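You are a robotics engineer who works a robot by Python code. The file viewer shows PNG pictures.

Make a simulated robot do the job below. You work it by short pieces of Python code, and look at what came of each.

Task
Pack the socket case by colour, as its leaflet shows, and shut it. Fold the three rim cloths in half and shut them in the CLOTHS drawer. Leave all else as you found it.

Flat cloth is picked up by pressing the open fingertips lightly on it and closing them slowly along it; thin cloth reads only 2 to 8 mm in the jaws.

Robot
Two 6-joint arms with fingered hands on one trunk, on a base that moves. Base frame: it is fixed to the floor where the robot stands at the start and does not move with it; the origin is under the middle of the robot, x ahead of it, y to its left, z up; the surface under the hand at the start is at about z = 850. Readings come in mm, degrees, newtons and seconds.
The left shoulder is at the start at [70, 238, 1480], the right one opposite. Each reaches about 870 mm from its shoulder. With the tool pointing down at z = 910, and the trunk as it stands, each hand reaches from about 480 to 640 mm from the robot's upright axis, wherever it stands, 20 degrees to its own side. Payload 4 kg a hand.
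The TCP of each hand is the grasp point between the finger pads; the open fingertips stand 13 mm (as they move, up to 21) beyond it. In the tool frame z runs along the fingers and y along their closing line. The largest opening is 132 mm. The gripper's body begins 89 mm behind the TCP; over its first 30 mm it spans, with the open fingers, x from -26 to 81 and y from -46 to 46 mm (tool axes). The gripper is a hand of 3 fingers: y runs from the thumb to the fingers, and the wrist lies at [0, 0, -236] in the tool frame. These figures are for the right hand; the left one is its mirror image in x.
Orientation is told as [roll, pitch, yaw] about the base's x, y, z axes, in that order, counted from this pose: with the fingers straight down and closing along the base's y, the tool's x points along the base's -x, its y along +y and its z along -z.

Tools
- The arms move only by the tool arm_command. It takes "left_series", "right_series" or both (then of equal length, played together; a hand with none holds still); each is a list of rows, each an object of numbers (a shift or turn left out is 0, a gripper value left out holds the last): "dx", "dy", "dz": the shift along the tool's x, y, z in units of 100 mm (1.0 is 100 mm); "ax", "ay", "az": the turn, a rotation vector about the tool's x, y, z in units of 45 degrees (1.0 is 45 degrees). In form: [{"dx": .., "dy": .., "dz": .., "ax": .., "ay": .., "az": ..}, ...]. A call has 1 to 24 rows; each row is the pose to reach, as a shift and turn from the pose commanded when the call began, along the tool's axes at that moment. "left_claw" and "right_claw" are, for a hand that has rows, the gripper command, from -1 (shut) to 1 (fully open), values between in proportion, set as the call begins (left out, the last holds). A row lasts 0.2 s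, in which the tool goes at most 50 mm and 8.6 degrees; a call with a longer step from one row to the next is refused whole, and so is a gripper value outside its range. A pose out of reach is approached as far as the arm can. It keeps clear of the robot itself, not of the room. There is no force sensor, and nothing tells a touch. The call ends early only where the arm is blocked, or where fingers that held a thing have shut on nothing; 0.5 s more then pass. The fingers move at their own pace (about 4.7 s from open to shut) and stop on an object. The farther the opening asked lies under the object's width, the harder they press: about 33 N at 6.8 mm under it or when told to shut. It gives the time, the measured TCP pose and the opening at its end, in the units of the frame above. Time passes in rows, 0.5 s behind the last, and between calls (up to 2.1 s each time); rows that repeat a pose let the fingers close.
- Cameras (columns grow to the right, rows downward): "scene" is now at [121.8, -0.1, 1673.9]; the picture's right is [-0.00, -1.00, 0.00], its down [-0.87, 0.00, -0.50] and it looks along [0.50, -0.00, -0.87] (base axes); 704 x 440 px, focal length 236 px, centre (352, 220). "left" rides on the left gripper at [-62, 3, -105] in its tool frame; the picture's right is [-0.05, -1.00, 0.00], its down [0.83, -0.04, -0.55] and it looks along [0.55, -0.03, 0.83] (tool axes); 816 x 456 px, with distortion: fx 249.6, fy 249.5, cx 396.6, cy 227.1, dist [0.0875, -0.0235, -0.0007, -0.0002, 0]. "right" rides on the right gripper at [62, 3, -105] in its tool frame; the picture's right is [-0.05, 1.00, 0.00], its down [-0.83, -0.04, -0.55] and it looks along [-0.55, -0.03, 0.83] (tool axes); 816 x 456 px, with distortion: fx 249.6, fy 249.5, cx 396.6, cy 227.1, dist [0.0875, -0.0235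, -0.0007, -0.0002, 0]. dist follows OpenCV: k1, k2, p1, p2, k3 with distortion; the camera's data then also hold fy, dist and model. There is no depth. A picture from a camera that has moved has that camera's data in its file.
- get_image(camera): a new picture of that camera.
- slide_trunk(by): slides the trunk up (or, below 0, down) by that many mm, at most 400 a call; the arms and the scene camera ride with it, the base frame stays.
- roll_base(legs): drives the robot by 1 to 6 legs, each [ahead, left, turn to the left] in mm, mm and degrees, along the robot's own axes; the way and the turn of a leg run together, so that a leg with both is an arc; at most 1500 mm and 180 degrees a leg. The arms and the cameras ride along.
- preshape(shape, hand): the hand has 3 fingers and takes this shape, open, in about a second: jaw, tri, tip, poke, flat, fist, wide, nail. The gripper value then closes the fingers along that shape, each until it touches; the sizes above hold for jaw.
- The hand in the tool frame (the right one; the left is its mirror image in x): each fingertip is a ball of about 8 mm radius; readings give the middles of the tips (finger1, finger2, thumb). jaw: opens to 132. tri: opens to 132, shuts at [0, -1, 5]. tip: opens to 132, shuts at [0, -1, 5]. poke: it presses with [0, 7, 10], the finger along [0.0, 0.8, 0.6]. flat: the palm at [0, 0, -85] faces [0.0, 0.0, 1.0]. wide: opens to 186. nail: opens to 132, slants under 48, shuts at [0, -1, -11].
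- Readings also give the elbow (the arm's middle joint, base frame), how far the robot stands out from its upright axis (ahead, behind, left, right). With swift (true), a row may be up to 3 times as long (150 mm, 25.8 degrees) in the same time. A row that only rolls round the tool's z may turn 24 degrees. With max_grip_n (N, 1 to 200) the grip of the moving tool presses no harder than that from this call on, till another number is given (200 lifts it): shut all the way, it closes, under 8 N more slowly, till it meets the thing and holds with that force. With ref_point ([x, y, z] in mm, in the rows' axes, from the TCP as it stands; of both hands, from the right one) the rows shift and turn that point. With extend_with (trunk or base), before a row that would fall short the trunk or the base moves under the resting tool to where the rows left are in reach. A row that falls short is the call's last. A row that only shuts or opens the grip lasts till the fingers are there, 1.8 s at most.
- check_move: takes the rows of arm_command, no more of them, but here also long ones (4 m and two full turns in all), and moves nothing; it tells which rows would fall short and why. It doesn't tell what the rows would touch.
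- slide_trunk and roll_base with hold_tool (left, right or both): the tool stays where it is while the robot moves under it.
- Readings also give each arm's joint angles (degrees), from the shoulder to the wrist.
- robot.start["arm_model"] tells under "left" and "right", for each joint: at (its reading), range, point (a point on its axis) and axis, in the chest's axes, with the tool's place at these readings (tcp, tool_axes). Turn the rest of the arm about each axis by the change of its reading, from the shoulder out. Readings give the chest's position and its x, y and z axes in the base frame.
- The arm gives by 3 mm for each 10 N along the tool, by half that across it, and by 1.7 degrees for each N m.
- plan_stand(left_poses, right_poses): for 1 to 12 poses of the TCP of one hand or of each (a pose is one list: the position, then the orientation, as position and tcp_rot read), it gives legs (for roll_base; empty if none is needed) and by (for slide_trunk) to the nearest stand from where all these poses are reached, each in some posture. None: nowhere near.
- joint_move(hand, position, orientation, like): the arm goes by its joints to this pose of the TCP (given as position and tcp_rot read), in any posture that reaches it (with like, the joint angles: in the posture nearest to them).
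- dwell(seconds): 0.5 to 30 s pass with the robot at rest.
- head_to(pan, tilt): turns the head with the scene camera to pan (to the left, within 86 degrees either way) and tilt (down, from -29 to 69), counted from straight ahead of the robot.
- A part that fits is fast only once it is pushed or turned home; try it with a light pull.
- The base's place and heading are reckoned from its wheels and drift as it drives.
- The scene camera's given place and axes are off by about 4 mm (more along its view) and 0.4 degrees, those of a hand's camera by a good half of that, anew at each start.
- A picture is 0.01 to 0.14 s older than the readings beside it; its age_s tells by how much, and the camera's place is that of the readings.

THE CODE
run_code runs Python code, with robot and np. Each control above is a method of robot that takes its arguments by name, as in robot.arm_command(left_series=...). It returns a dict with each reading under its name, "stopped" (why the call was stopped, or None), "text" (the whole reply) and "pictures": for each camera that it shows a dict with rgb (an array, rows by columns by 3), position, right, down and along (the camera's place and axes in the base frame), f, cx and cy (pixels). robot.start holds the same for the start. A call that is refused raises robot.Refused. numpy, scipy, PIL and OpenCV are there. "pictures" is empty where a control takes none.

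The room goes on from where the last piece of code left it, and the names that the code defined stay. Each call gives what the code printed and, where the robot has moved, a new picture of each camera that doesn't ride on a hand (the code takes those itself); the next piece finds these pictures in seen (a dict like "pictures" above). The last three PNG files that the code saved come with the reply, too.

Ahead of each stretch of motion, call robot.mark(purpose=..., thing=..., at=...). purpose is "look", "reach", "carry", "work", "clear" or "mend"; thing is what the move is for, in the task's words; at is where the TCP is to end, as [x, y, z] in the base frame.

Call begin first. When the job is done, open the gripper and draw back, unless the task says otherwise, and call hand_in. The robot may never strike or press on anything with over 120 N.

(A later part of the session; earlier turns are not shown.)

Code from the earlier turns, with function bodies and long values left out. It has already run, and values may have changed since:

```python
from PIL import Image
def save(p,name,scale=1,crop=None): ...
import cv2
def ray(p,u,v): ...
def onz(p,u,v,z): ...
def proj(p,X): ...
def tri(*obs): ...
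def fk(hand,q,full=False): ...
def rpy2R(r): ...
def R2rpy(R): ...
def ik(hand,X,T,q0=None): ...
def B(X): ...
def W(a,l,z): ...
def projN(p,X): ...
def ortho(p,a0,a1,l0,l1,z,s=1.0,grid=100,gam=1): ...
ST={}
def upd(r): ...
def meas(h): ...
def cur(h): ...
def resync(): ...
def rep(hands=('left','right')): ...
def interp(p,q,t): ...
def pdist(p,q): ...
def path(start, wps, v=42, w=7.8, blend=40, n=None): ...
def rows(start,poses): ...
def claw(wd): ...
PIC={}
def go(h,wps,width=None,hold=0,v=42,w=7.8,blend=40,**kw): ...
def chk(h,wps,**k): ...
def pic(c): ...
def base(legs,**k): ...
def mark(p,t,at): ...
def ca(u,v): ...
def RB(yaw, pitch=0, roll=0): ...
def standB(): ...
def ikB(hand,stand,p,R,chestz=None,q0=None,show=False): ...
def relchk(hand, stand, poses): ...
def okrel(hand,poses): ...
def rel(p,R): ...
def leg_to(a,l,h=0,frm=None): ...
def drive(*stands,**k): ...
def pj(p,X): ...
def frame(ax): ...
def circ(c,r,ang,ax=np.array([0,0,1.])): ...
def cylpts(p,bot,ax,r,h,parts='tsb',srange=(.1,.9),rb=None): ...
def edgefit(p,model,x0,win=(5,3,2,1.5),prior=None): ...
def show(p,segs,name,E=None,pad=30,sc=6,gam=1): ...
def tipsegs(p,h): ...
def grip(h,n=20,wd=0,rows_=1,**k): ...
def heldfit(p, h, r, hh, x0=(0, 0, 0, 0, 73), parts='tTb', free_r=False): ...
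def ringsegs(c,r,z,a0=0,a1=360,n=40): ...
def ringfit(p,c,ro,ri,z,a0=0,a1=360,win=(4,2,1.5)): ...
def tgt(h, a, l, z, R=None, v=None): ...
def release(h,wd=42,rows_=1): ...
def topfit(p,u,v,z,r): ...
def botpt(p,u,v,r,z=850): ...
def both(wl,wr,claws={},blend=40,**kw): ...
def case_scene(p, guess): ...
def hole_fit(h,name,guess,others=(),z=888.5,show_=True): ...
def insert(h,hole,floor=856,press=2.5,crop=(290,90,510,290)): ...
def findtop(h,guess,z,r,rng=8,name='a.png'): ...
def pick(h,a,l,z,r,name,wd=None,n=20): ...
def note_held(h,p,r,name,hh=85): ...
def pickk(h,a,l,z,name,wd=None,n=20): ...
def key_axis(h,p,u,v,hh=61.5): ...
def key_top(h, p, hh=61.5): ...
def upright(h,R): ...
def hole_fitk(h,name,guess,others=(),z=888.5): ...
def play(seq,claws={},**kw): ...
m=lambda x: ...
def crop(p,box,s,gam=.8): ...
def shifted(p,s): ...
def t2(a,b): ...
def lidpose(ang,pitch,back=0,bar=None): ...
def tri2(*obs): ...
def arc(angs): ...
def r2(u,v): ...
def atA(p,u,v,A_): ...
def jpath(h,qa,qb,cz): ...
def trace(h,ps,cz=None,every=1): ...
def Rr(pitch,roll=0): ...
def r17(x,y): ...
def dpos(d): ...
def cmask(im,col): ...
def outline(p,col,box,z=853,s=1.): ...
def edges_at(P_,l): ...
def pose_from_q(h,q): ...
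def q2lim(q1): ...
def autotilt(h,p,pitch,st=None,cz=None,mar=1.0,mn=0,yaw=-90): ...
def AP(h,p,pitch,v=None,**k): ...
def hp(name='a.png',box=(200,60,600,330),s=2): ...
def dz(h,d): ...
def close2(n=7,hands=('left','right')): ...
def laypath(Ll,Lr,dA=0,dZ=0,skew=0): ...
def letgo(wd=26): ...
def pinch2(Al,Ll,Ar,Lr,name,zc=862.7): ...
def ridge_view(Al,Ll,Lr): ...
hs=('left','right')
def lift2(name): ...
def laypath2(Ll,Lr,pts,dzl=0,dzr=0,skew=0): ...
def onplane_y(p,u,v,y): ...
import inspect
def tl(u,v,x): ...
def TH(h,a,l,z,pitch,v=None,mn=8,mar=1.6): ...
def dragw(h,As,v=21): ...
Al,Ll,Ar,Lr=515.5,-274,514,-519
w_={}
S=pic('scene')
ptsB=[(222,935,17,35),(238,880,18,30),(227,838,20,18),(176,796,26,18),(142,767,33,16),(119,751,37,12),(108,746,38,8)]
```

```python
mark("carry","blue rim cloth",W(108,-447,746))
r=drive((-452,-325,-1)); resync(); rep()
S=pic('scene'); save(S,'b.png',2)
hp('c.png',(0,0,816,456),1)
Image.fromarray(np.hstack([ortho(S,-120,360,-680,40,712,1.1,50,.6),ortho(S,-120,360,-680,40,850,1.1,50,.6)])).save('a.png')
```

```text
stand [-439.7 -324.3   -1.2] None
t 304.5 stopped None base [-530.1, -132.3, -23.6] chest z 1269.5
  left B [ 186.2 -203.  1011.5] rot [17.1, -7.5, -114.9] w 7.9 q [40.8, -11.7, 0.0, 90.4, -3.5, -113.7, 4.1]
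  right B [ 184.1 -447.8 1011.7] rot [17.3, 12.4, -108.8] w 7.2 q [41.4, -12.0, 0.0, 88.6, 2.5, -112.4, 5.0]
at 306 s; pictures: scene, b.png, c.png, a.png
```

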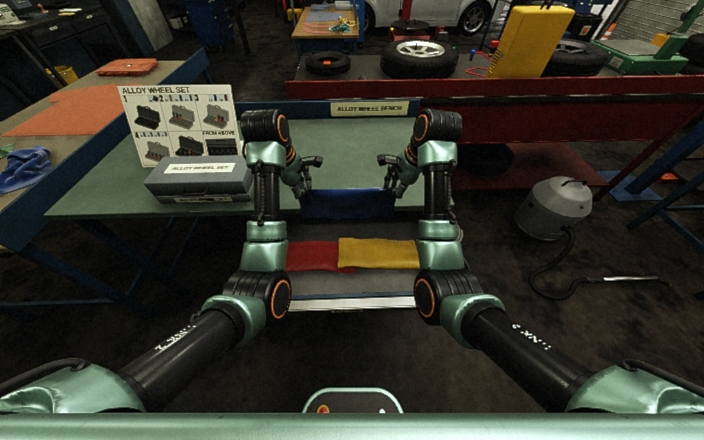

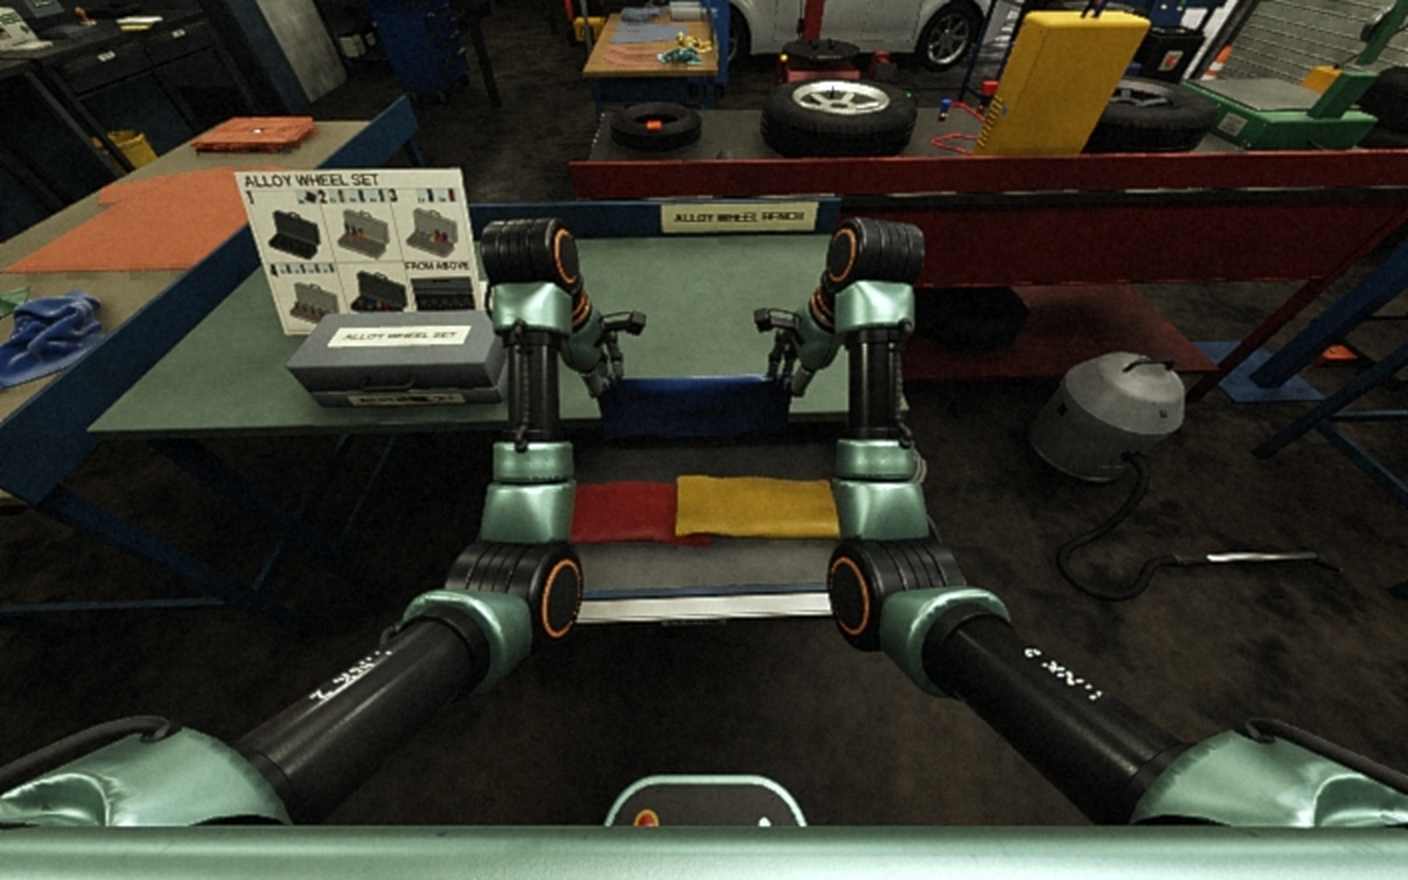

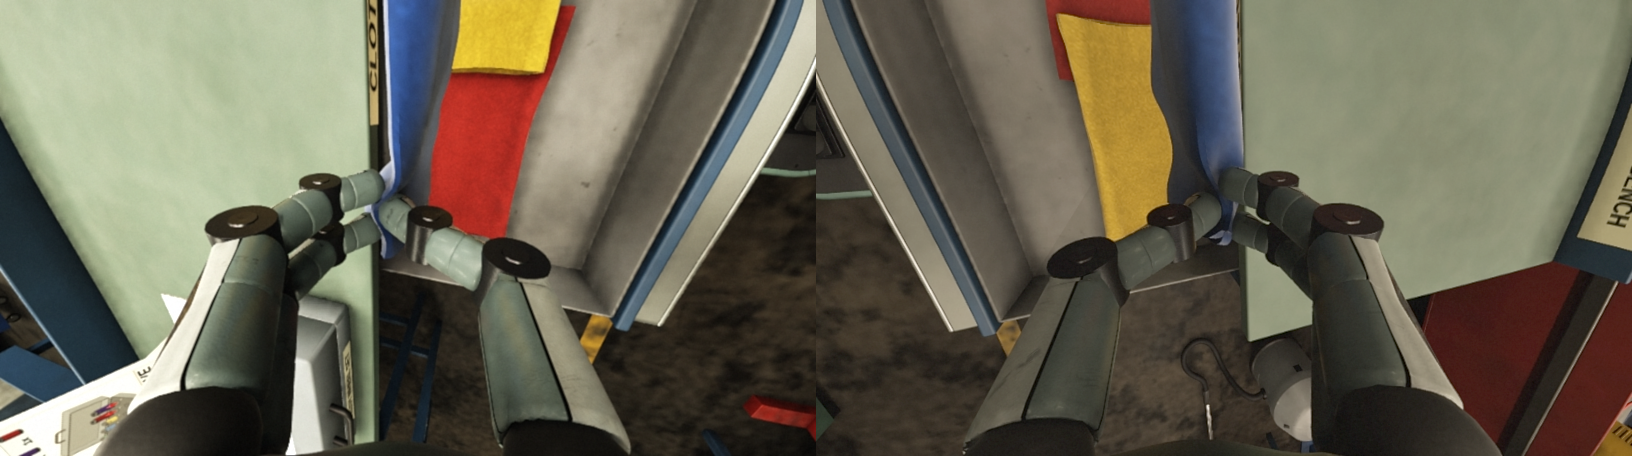

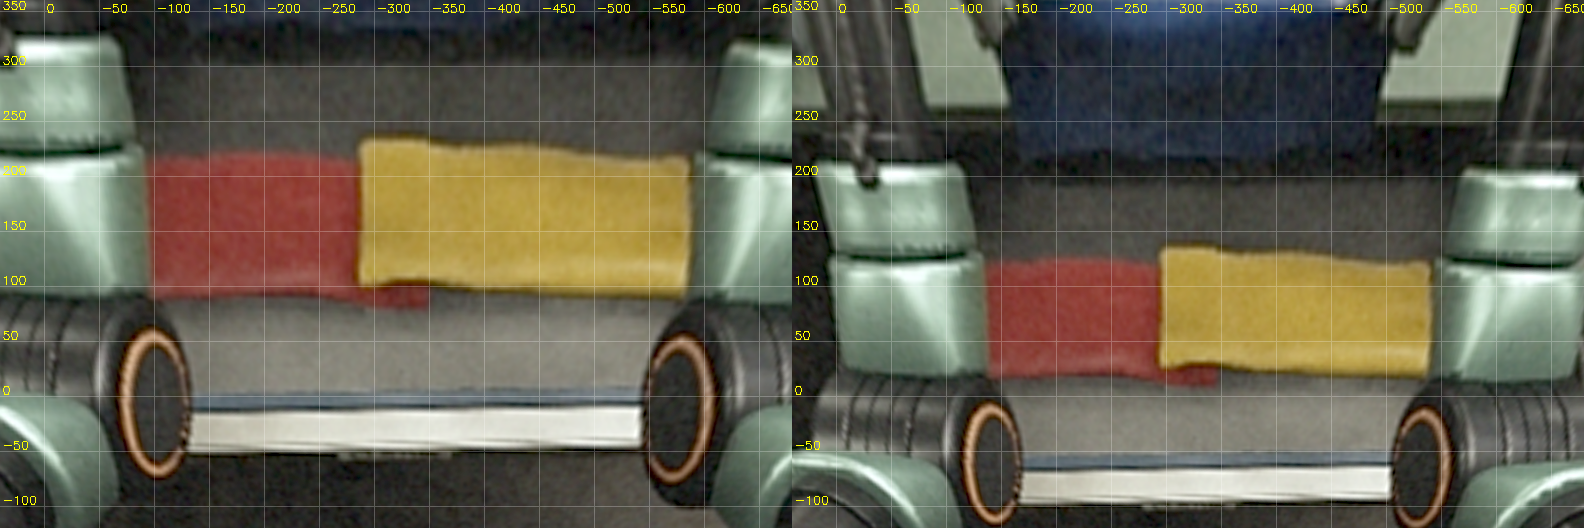

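```python
pl,pr=PIC['left'],PIC['right']
print('edge L',[B(onz(pl,u,v,850)).round(1) for u,v in[(366,30),(369,150),(374,400)]])
print('edge R',[B(onz(pr,u-816,v,850)).round(1) for u,v in[(1243,30),(1246,150),(1250,330)]])
Image.fromarray(np.hstack([crop(pl,(420,0,620,140),4,.8),crop(pr,(200,0,400,140),4,.6)])).save('a.png')
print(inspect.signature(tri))
Image.fromarray(np.hstack([ortho(pl,-100,300,-420,-20,712,1.8,20,.8),ortho(pr,-100,300,-640,-240,712,1.8,20,.6)])).save('b.png')
```

```text
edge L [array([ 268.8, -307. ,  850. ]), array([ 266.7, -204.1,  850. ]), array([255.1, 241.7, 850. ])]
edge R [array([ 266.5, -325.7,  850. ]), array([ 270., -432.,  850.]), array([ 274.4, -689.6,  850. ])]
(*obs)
at 306 s; pictures: a.png, b.png
```

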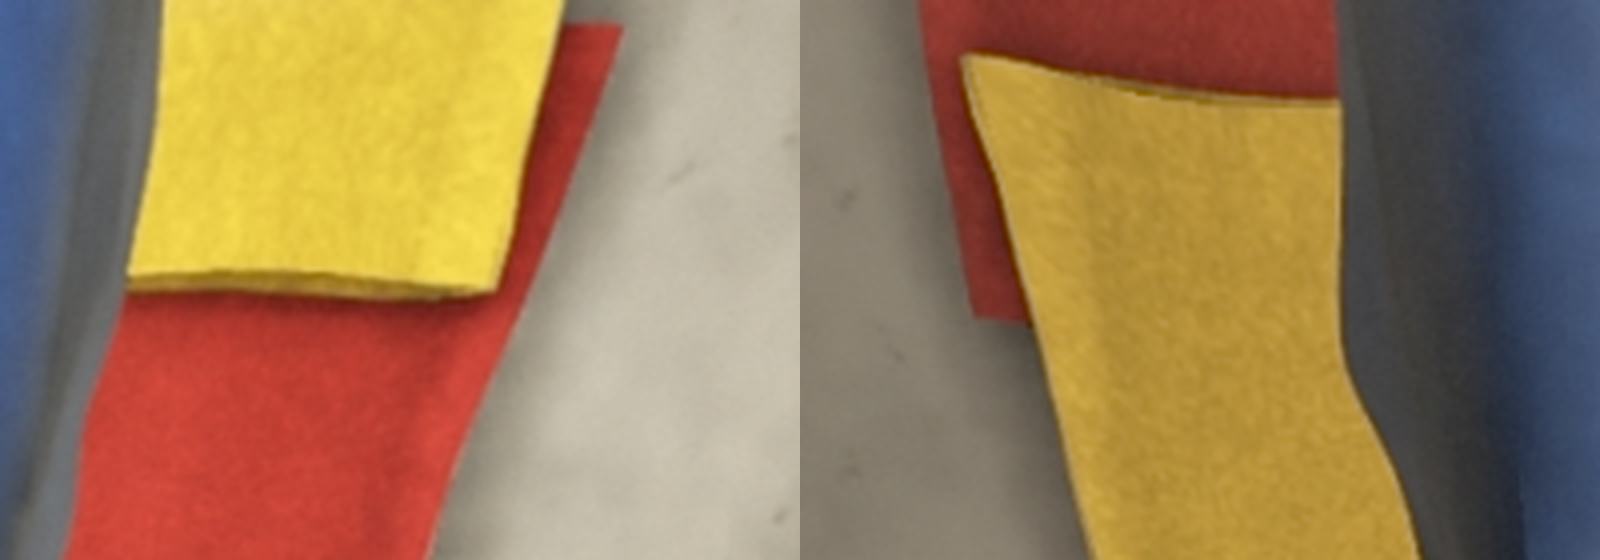

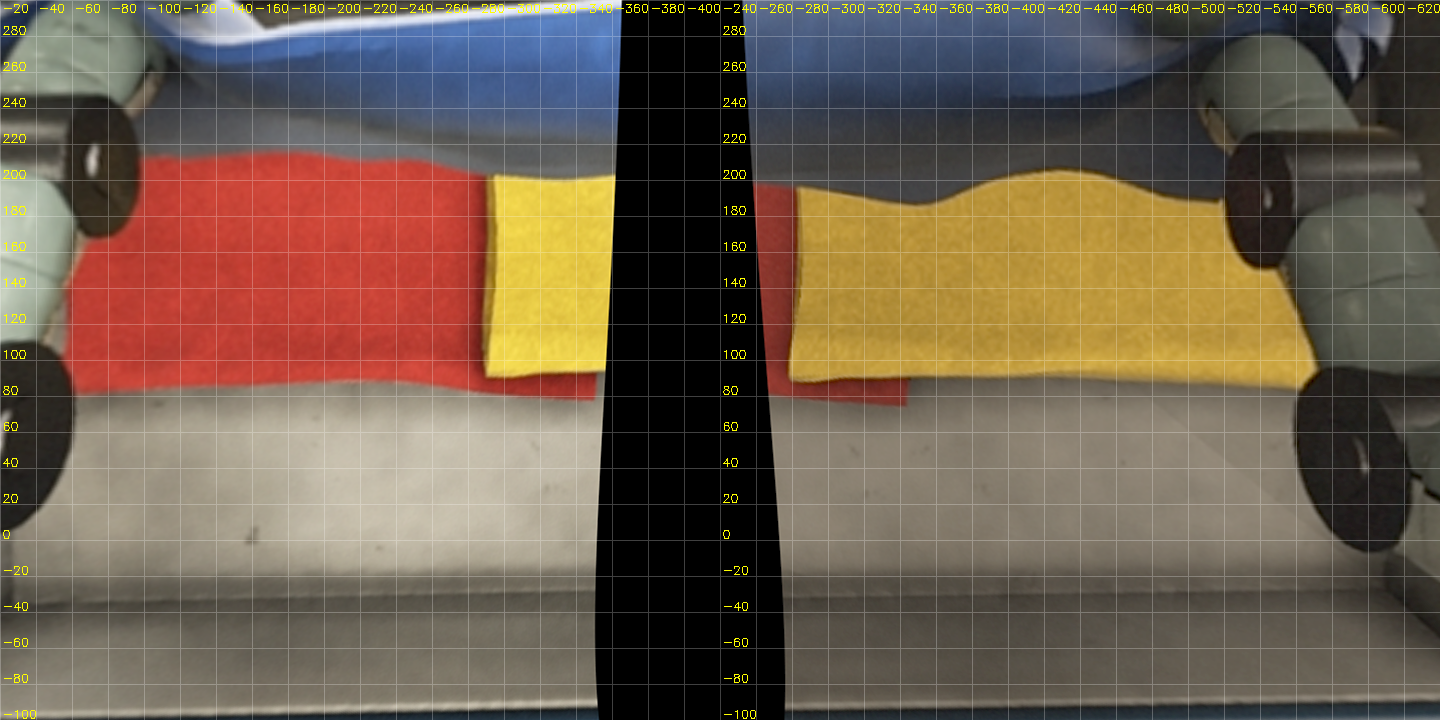

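```python
ptsB=[(218,945,17,32),(236,882,18,28),(227,839,20,18),(176,797,26,18),(142,768,33,16),(119,752,37,12),(108,747,38,8)]
Ll,Lr=-202.5,-448
w_={}
for h,L_,s in(('left',Ll,-.5),('right',Lr,1)):
    w_[h]=[AP(h,(a+s,L_,z),pt,v,mar=1.4) for a,z,pt,v in ptsB]
    print(h,[int(autotilt(h,(a+s,L_,z),pt,mar=1.4)[0]) for a,z,pt,v in ptsB]); chk(h,w_[h],blend=15)
mark("carry","blue rim cloth",w_['right'][-1][0])
both(w_['left'],w_['right'],blend=15); rep()
S=pic('scene'); Image.fromarray(crop(S,(250,190,450,330),6,.6)).save('b.png')
hp('c.png',(0,0,816,456),1)
Image.fromarray(np.hstack([ortho(PIC['left'],30,300,-330,-130,727,2.6,20,.8),ortho(PIC['right'],30,300,-520,-320,727,2.6,20,.6)])).save('a.png')
```

```text
left [-6, -4, -5, -12, -14, -14, -14]
every row is in reach
left fingertips at the last pose, as now bent (base frame): [[28.0, -244.0, 754.0], [41.0, -224.0, 750.0], [22.0, -228.0, 746.0]]
right [10, 8, 9, 16, 17, 17, 18]
every row is in reach
right fingertips at the last pose, as now bent (base frame): [[-54.0, -448.0, 754.0], [-58.0, -472.0, 752.0], [-71.0, -455.0, 745.0]]
t 310.0 stopped None base [-530.2, -132.4, -23.6] chest z 1269.5
  left B [ 107.1 -202.2  746.8] rot [38.8, -11.0, -121.0] w 7.6 q [-2.1, -8.4, 0.0, 93.3, 8.4, -54.1, -9.4]
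  right B [ 108.7 -447.8  747.3] rot [39.3, 13.9, -100.9] w 6.5 q [0.2, -8.5, 0.0, 90.3, 14.4, -55.1, -14.9]
at 310 s; pictures: scene, b.png, c.png, a.png
```

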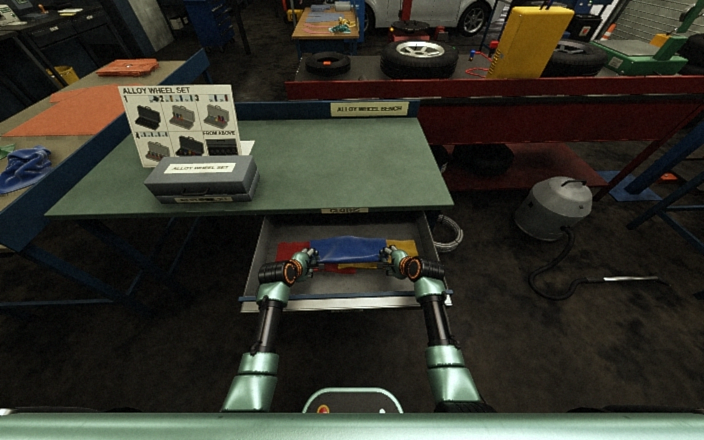

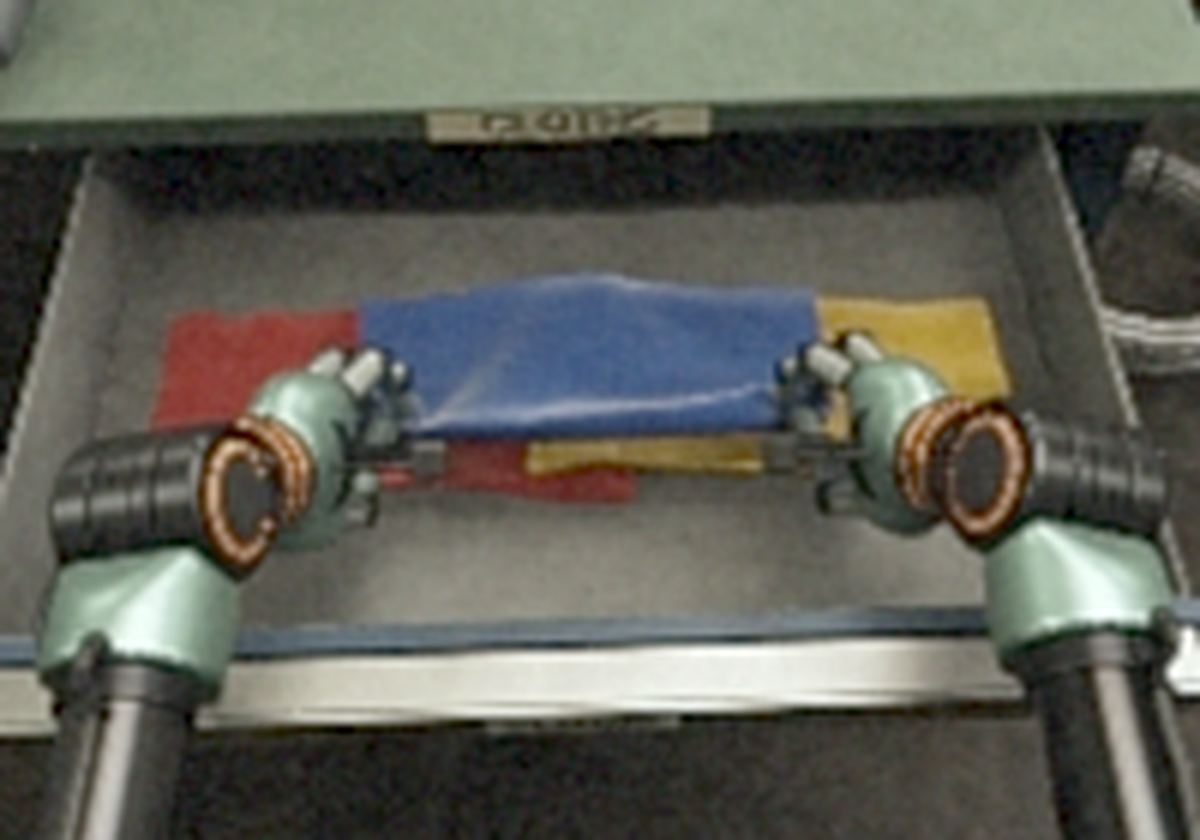

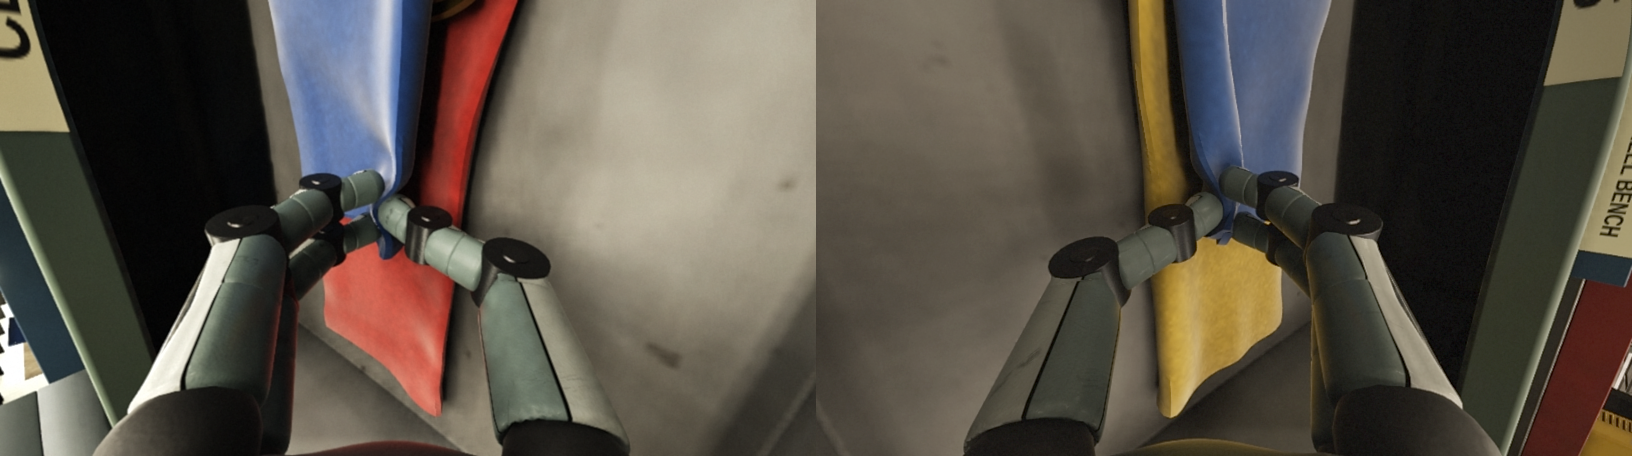

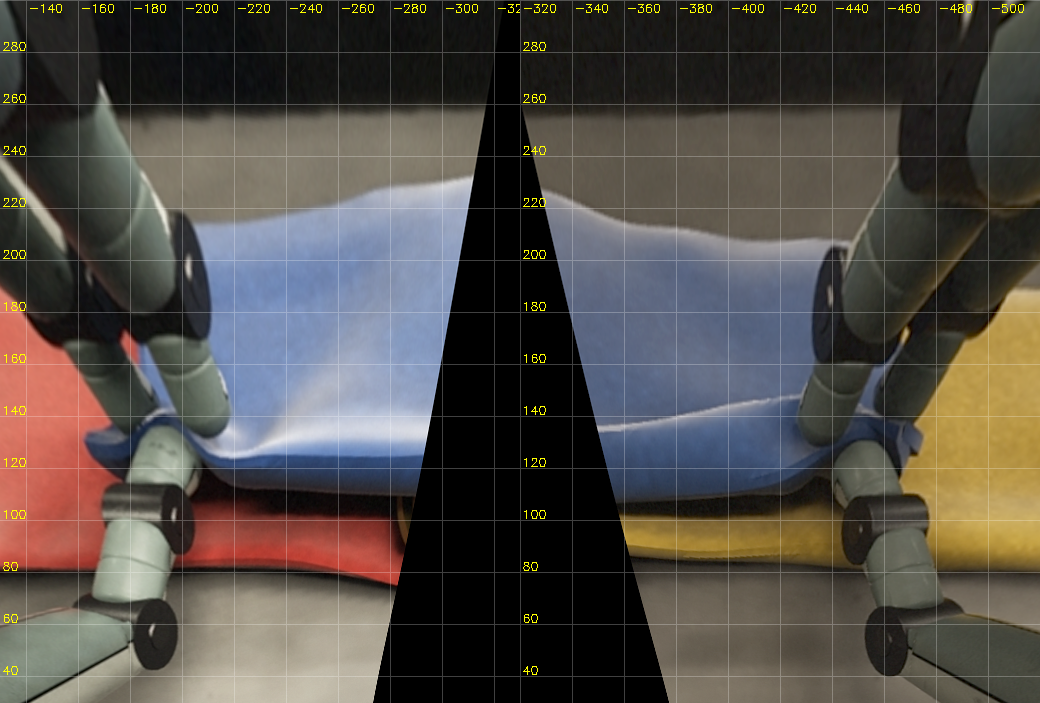

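```python
w_={}
for h,L2 in(('left',-175),('right',-460)):
    b=B(cur(h)[0])+np.array([-1,0,2])
    w_[h]=[AP(h,(b[0]-14,b[1],b[2]+22),37,14,mar=1.6),AP(h,(b[0]-18,b[1],b[2]+75),30,28,mar=1.6),AP(h,(80,L2,900),22,34,mar=1.8)]
    print(h,[int(autotilt(h,B(w[0]),pt,mar=1.6)[0]) for w,pt in zip(w_[h],(37,30,22))]); chk(h,w_[h],blend=12)
mark("clear","blue rim cloth",w_['right'][-1][0])
play({h:[(cur(h)[0]+W(-1,0,.5*k),cur(h)[1]) for k in (1,2,3,4)] for h in hs},{h:claw(26) for h in hs})
print([ST[h+'_grip_width'] for h in hs])
both(w_['left'],w_['right'],blend=12); rep()
S=pic('scene'); Image.fromarray(crop(S,(250,190,450,330),6,.6)).save('b.png')
hp('c.png',(0,0,816,456),1)
Image.fromarray(np.hstack([ortho(PIC['left'],30,300,-380,-130,727,2.6,20,.8),ortho(PIC['right'],30,300,-520,-270,727,2.6,20,.6)])).save('a.png')
```

```text
left [-16, -17, -12]
every row is in reach
left fingertips at the last pose, as now bent (base frame): [[14.0, -209.0, 904.0], [26.0, -188.0, 899.0], [7.0, -192.0, 900.0]]
right [19, 21, 20]
every row is in reach
right fingertips at the last pose, as now bent (base frame): [[-84.0, -448.0, 903.0], [-88.0, -472.0, 900.0], [-102.0, -455.0, 899.0]]
[27.0, 27.0]
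t 313.3 stopped None base [-530.2, -132.4, -23.6] chest z 1269.5
  left B [  79.4 -175.   899.9] rot [22.6, -11.0, -116.9] w 27.0 q [9.7, -7.8, 0.0, 114.9, 4.0, -102.3, 0.2]
  right B [  79.5 -459.7  900.2] rot [23.1, 18.6, -104.6] w 27.0 q [11.1, -7.8, 0.0, 111.4, 13.0, -101.1, -0.1]
at 313 s; pictures: scene, b.png, c.png, a.png
```

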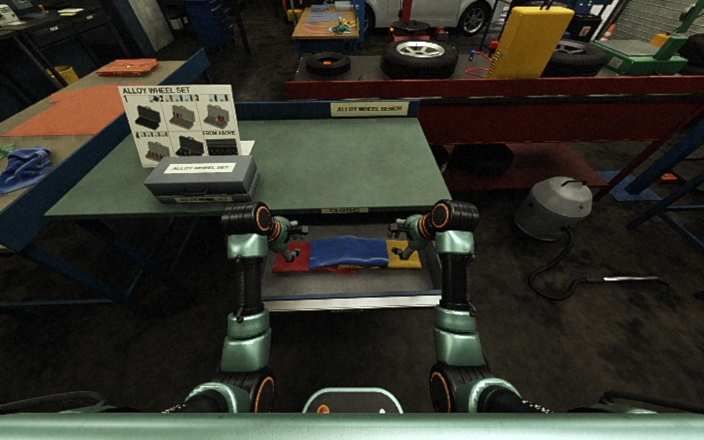

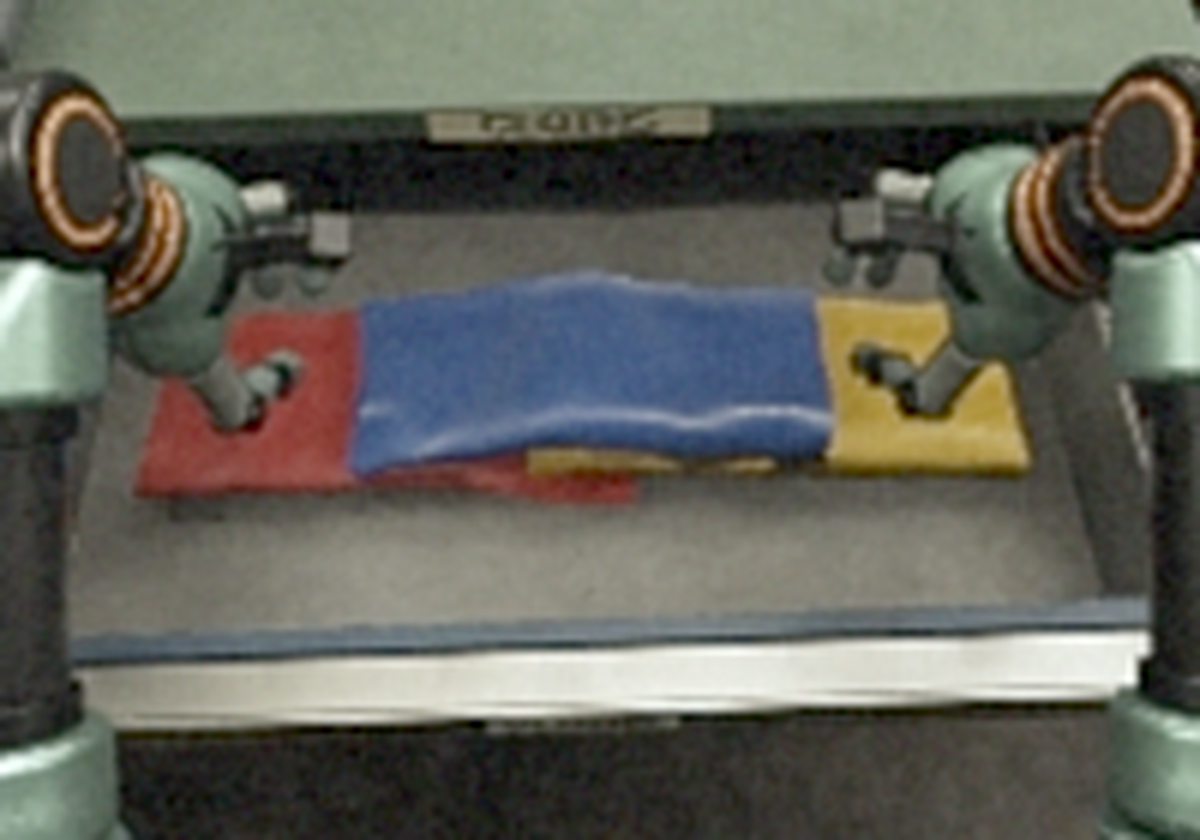

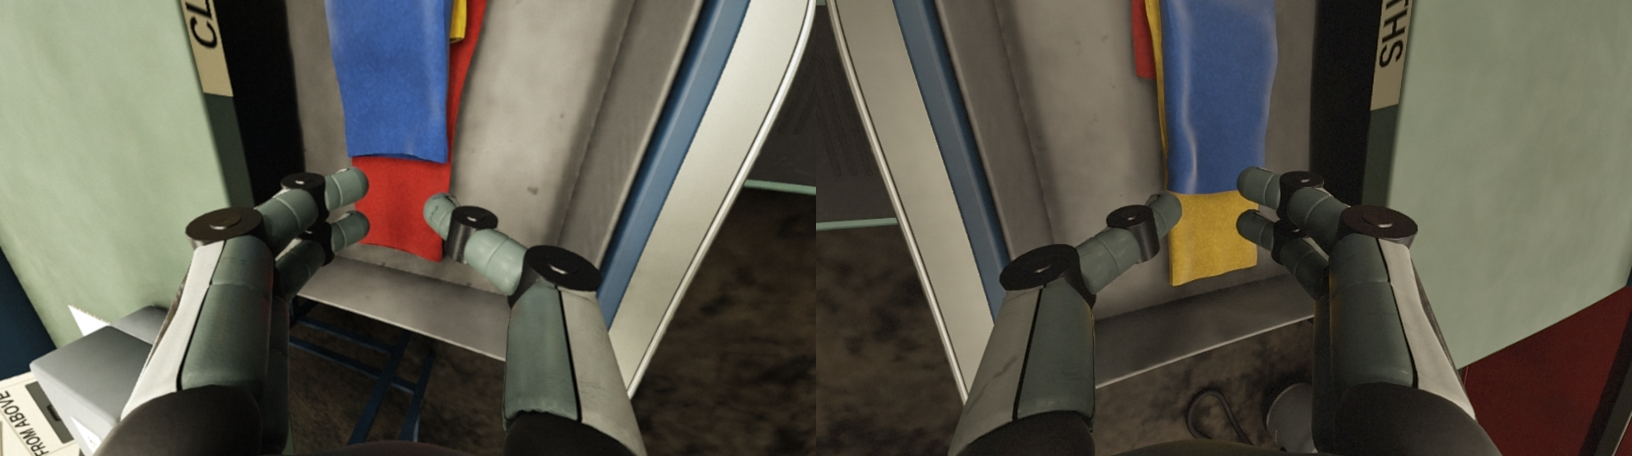

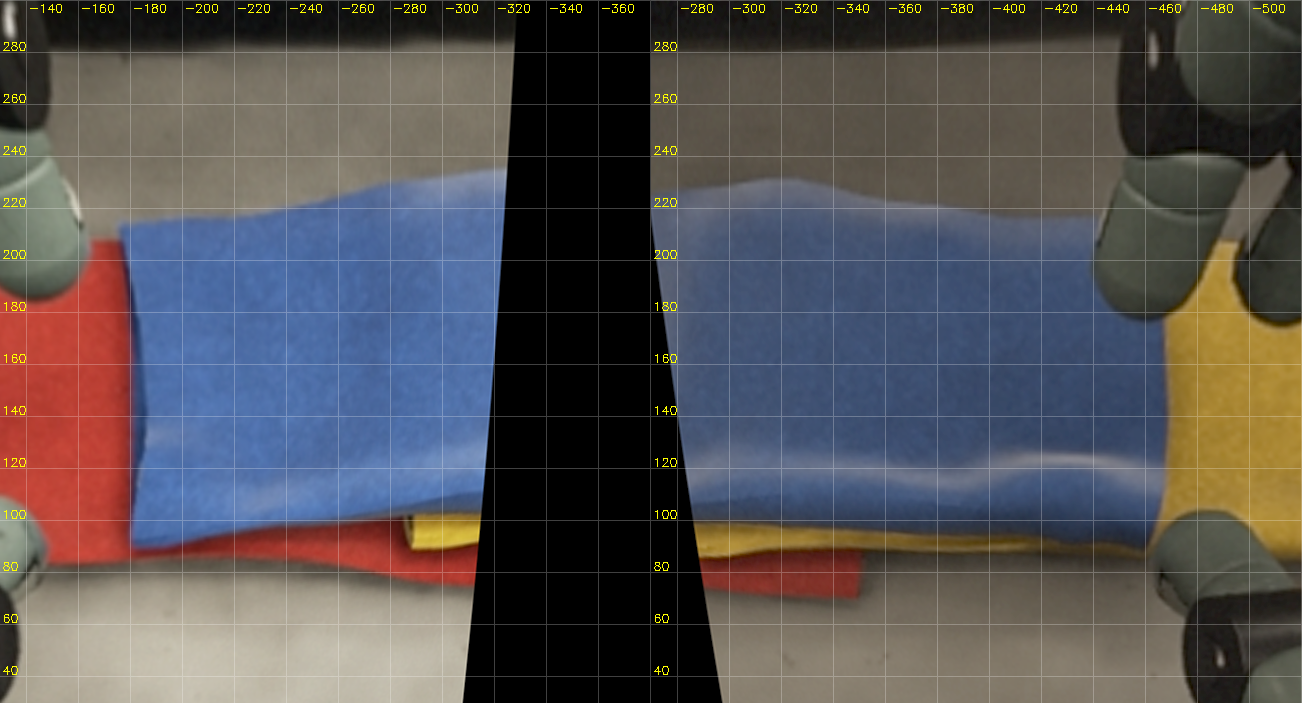

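```python
pl,pr=pic('left'),pic('right')
Image.fromarray(np.hstack([crop(pl,(300,0,500,280),4,.75),crop(pr,(290,0,490,280),4,.55)])).save('a.png')
Image.fromarray(np.hstack([crop(pl,(616,0,816,300),3.5,.9),crop(pr,(0,0,200,300),3.5,.7)])).save('c.png')
Image.fromarray(np.hstack([ortho(pl,-130,30,-330,-130,806,3.5,10,.9),ortho(pr,-130,30,-520,-320,806,3.5,10,.7)])).save('b.png')
```

```text
at 313 s; pictures: a.png, c.png, b.png
```

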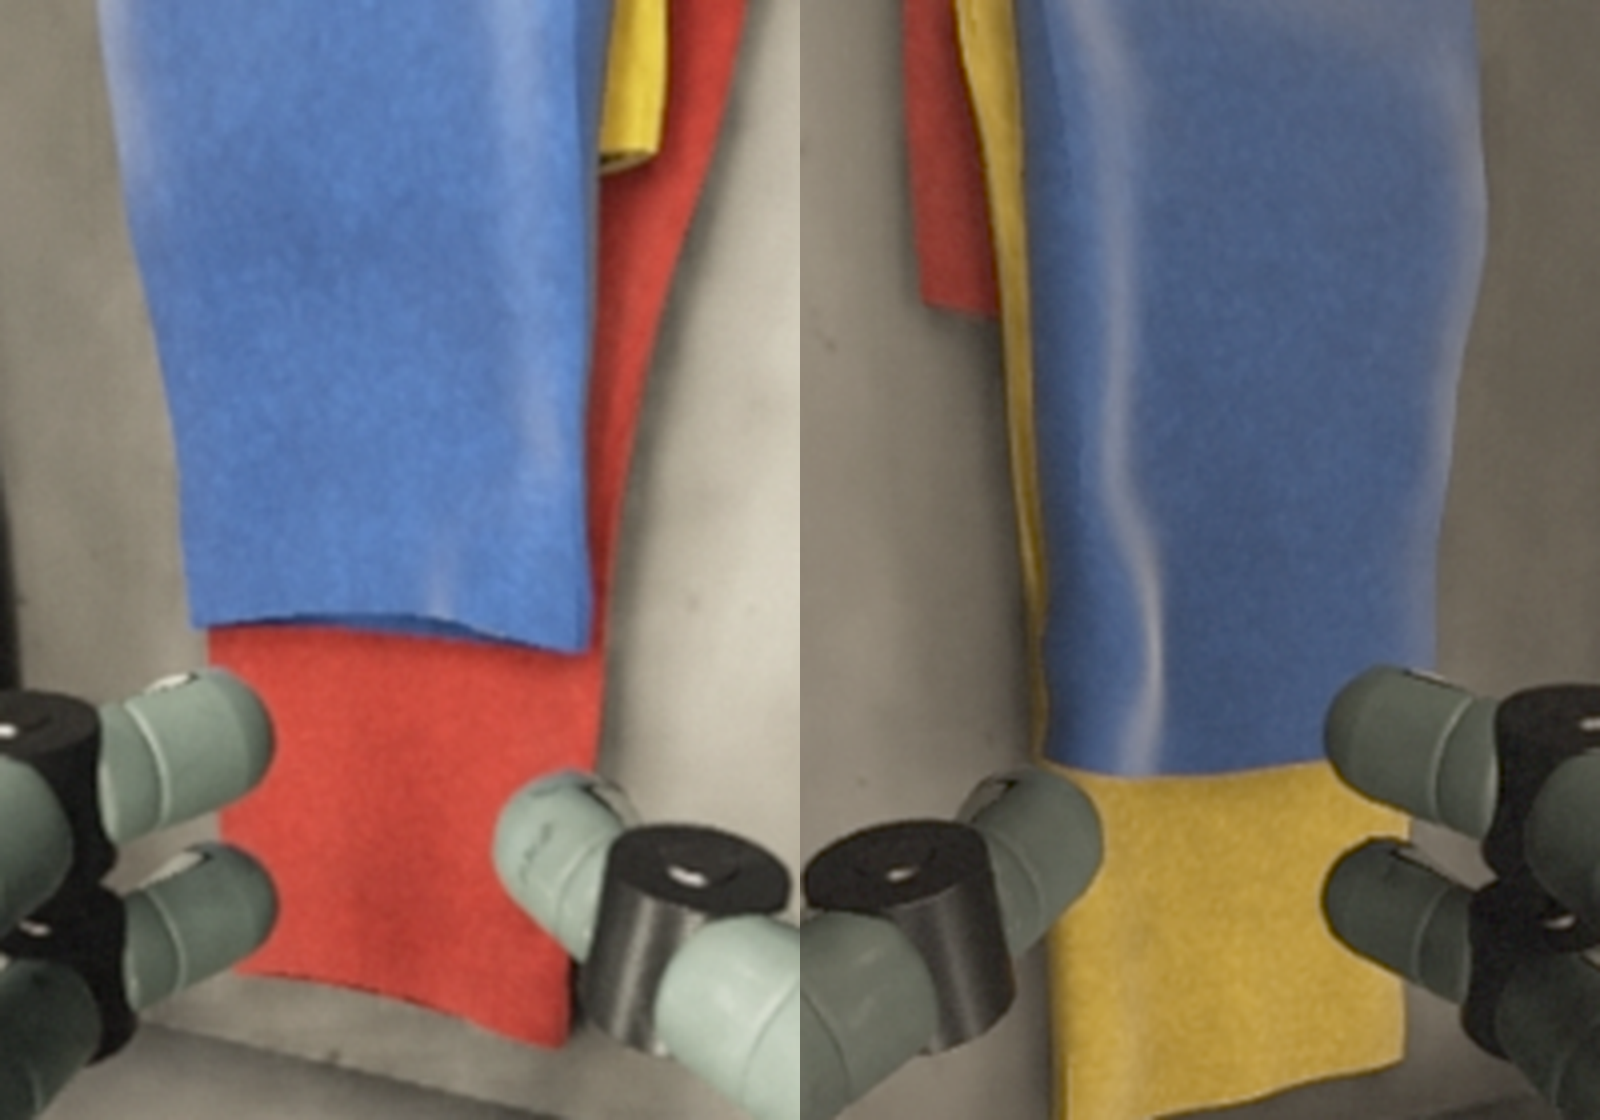

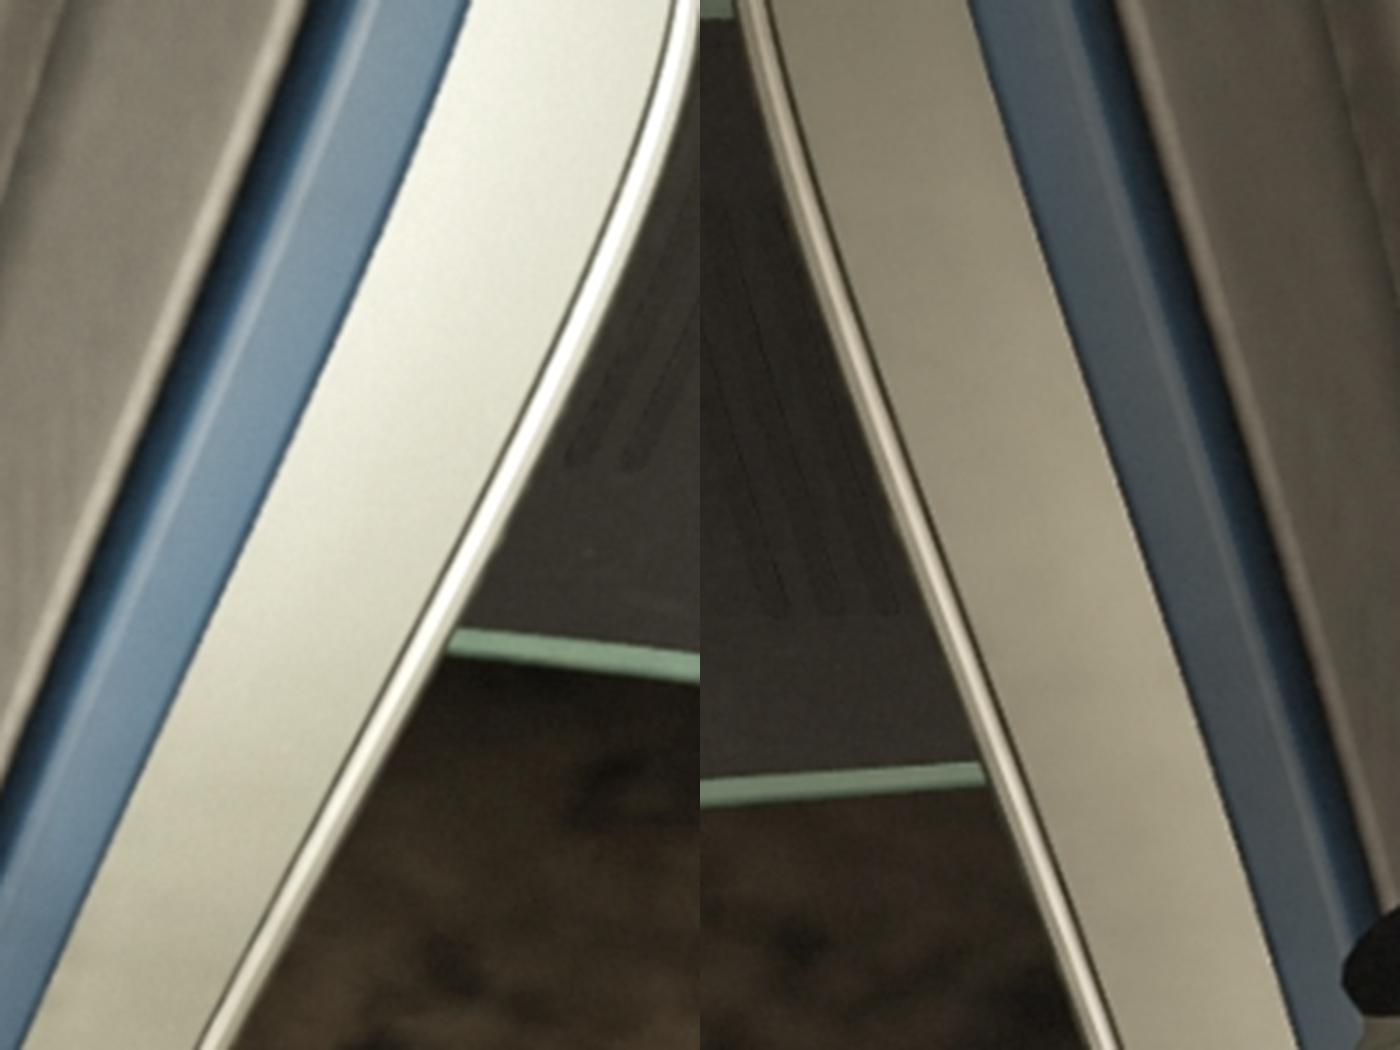

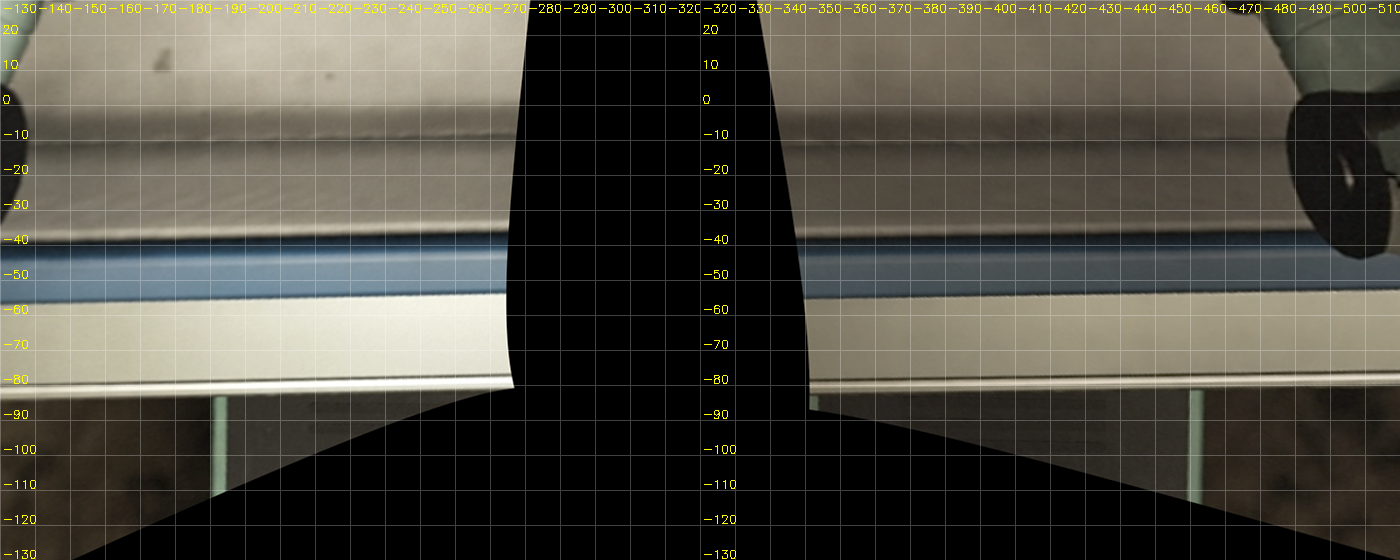

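```python
print([j['range'] for j in robot.start['arm_model']['right']['joints']] if 'joints' in robot.start['arm_model']['right'] else robot.start['arm_model']['right'])
Lp=-470
q=ST['right_joint angles']
for a,z,pt in[(20,890,33),(-50,868,44),(-105,835,52),(-122,800,55),(-112,787,55),(-50,787,55),(50,787,55),(150,787,55),(245,787,55),(245,787,50)]:
    t,q_,e=autotilt('right',(a,Lp,z),pt,mar=1.8); print((a,z,pt),t,end=' '); q,e=ikB('right',standB(),(a,Lp,z),RB(-90,pt,t),q0=q,show=True)
print([ (x,q2lim(x)) for x in (-60,-45,-30,-15,0,15,30,45)])
```

```text
{'at': [34.03, -4.52, 0.0, 73.32, -3.93, -107.37, -88.6], 'range': [[-66.0, 170.0], [-23.0, 147.0], [0.0, 0.0], [2.0, 144.0], [-164.0, 164.0], [-115.0, 115.0], [-172.0, 172.0]], 'point': [[66.1, -167.9, 0.6], [66.1, -237.7, 0.6], [120.0, -230.1, -78.7], [270.4, -212.4, -246.9], [375.6, -207.9, -244.9], [580.0, -203.0, -180.2], [580.2, -203.0, -235.2]], 'axis': [[0.0, -1.0, 0.0], [-0.8272, 0.0, -0.5619], [0.0, 0.0, 0.0], [0.0443, -0.9969, -0.0652], [0.9532, 0.0226, 0.3015], [0.0237, -0.9997, 0.0001], [0.0032, -0.0001, -1.0]], 'slides': [False, False, False, False, False, False, False], 'tcp': [580.8, -203.0, -416.6], 'tool_axes': [[-1.0, 0.0008, -0.0032], [0.0008, 1.0, -0.0001], [0.0032, -0.0001, -1.0]]}
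(20, 890, 33) 20.0 right [  20. -470.  890.] q [ -8.2  -6.9   0.  127.2  15.4 -87.9  -6.3] err 0.0 elbow [-390.7 -524.7  950.7] wrist [-101.  -550.8 1076.3]
(-50, 868, 44) 21.0 right [ -50. -470.  868.] q [-31.4  -6.    0.  135.1  22.5 -64.  -17.5] err 0.0 elbow [-515.8 -526.9  982.4] wrist [-203.3 -554.7 1026.7]
(-105, 835, 52) 21.0 right [-105. -470.  835.] q [-47.2  -4.7   0.  131.8  36.1 -40.7 -34.8] err 0.0 elbow [-589.3 -532.8 1030.9] wrist [-278.9 -554.7  970.9]
(-122, 800, 55) 21.0 right [-122. -470.  800.] q [-49.4  -3.5   0.  124.   49.1 -30.9 -49.2] err 0.0 elbow [-598.7 -539.1 1038.9] wrist [-302.8 -554.7  926.6]
(-112, 787, 55) 20.0 right [-112. -470.  787.] q [-47.   -4.5   0.  121.   48.1 -30.  -49.5] err 0.0 elbow [-588.5 -533.8 1030.1] wrist [-294.  -550.8  914.4]
(-50, 787, 55) 19.0 right [ -50. -470.  787.] q [-36.2  -5.5   0.  117.1  37.6 -34.1 -39.1] err 0.0 elbow [-539.3 -529.2  994.7] wrist [-233.1 -546.9  915.2]
(50, 787, 55) 16.0 right [  50. -470.  787.] q [-19.   -7.4   0.  106.8  24.7 -37.7 -28.1] err 0.0 elbow [-449.8 -520.5  959.6] wrist [-136.2 -535.1  917.3]
(150, 787, 55) 13.0 right [ 150. -470.  787.] q [ -1.6  -7.9   0.   91.1  15.9 -37.1 -20.2] err 0.0 elbow [-353.9 -519.9  951.7] wrist [ -38.7 -523.2  919.1]
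(245, 787, 55) 10.0 right [ 245. -470.  787.] q [ 16.1  -7.7   0.   69.5   9.4 -31.8 -13.6] err 0.0 elbow [-257.9 -523.   973.1] wrist [  54.3 -511.   920.5]
(245, 787, 50) 10.0 right [ 245. -470.  787.] q [ 18.2  -7.7   0.   69.6   6.9 -38.7 -10.3] err 0.0 elbow [-247.3 -523.   977.6] wrist [  66.6 -511.   936.6]
[(-60, np.float64(-6.5)), (-45, np.float64(-6.933333333333334)), (-30, np.float64(-8.4)), (-15, np.float64(-9.899999999999999)), (0, np.float64(-10.2)), (15, np.float64(-9.9)), (30, np.float64(-11.4)), (45, np.float64(-13.5))]
at 313 s; pictures: none, as the robot has not moved
```

```python
Lp=-474
wa=[AP('right',(10,-466,878),35,34,mar=2.2),AP('right',(-60,Lp,856),47,30,mar=2.2),AP('right',(-112,Lp,834),54,22,mar=2.2),AP('right',(-115,Lp,787),55,16,mar=2.2)]
r=chk('right',wa,blend=18)
ps=path(cur('right'),wa,42,7.8,18)
# clearance of tips over the drawer front
for p,R in ps:
    T=[B(p+R@np.array(t)) for t in([12,12,5],[-12,12,5],[0,-20,4],[0,-9,4])]
    print(B(p).round(0),[ (int(t[0]),int(t[2])) for t in T])
```

```text
every row is in reach
right fingertips at the last pose, as now bent (base frame): [[-270.0, -387.0, 804.0], [-273.0, -411.0, 799.0], [-295.0, -390.0, 767.0]]
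[  64. -461.  895.] [(75, 899), (78, 892), (47, 883), (57, 887)]
[  32. -464.  885.] [(42, 890), (46, 883), (16, 871), (26, 877)]
[   1. -467.  875.] [(10, 882), (16, 875), (-12, 860), (-3, 866)]
[ -27. -470.  866.] [(-18, 873), (-12, 867), (-39, 850), (-31, 857)]
[ -55. -473.  857.] [(-46, 865), (-39, 859), (-65, 840), (-58, 848)]
[ -77. -474.  849.] [(-68, 857), (-62, 852), (-87, 831), (-80, 839)]
[ -97. -474.  840.] [(-89, 849), (-82, 844), (-106, 822), (-99, 830)]
[-111. -474.  827.] [(-103, 836), (-96, 831), (-119, 808), (-112, 817)]
[-113. -474.  811.] [(-106, 820), (-99, 815), (-122, 792), (-115, 801)]
[-114. -474.  795.] [(-107, 804), (-100, 799), (-122, 776), (-116, 785)]
[-115. -474.  787.] [(-107, 796), (-100, 791), (-123, 768), (-117, 777)]
at 313 s; pictures: scene
```

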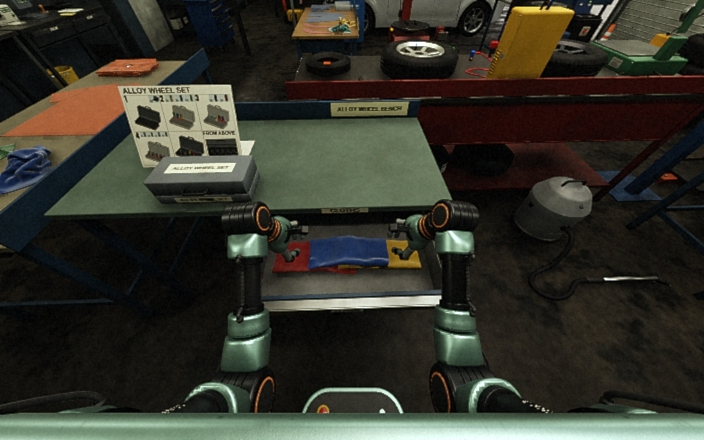

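```python
wa[-1]=AP('right',(-114,Lp,789),55,16,mar=2.2)
mark("reach","CLOTHS drawer",wa[-1][0])
go('right',wa,width=3,blend=18); rep(('right',))
p,R=meas('right'); print([B(p+R@np.array(t)).round(1) for t in ST['right_fingertips']])
pr=pic('right'); Image.fromarray(crop(pr,(100,0,716,456),2.2,.6)).save('a.png')
# lip face edges against the plane of the face
im=np.asarray(pr['rgb']).astype(np.uint8).copy()
for z,c in((806,(255,0,0)),(776,(0,255,0))):
    for l in np.arange(-600,-330,15.):
        u,v=projN(pr,W(-80.5+(-460-l)*.015,l,z)[None]); cv2.circle(im,(int(u[0]),int(v[0])),1,c,-1)
Image.fromarray(crop({'rgb':im},(200,0,600,330),3,.6)).save('b.png')
```

```text
t 316.5 stopped None base [-530.2, -132.4, -23.6] chest z 1269.5
  right B [-113.9 -473.7  789.3] rot [56.5, 11.4, -95.7] w 3.6 q [-47.1, -4.0, 0.0, 121.8, 47.3, -30.3, -48.1]
[array([-107.6, -461.6,  796.3]), array([-101.3, -483.1,  791.7]), array([-116.8, -472.2,  778. ])]
at 317 s; pictures: scene, a.png, b.png
```

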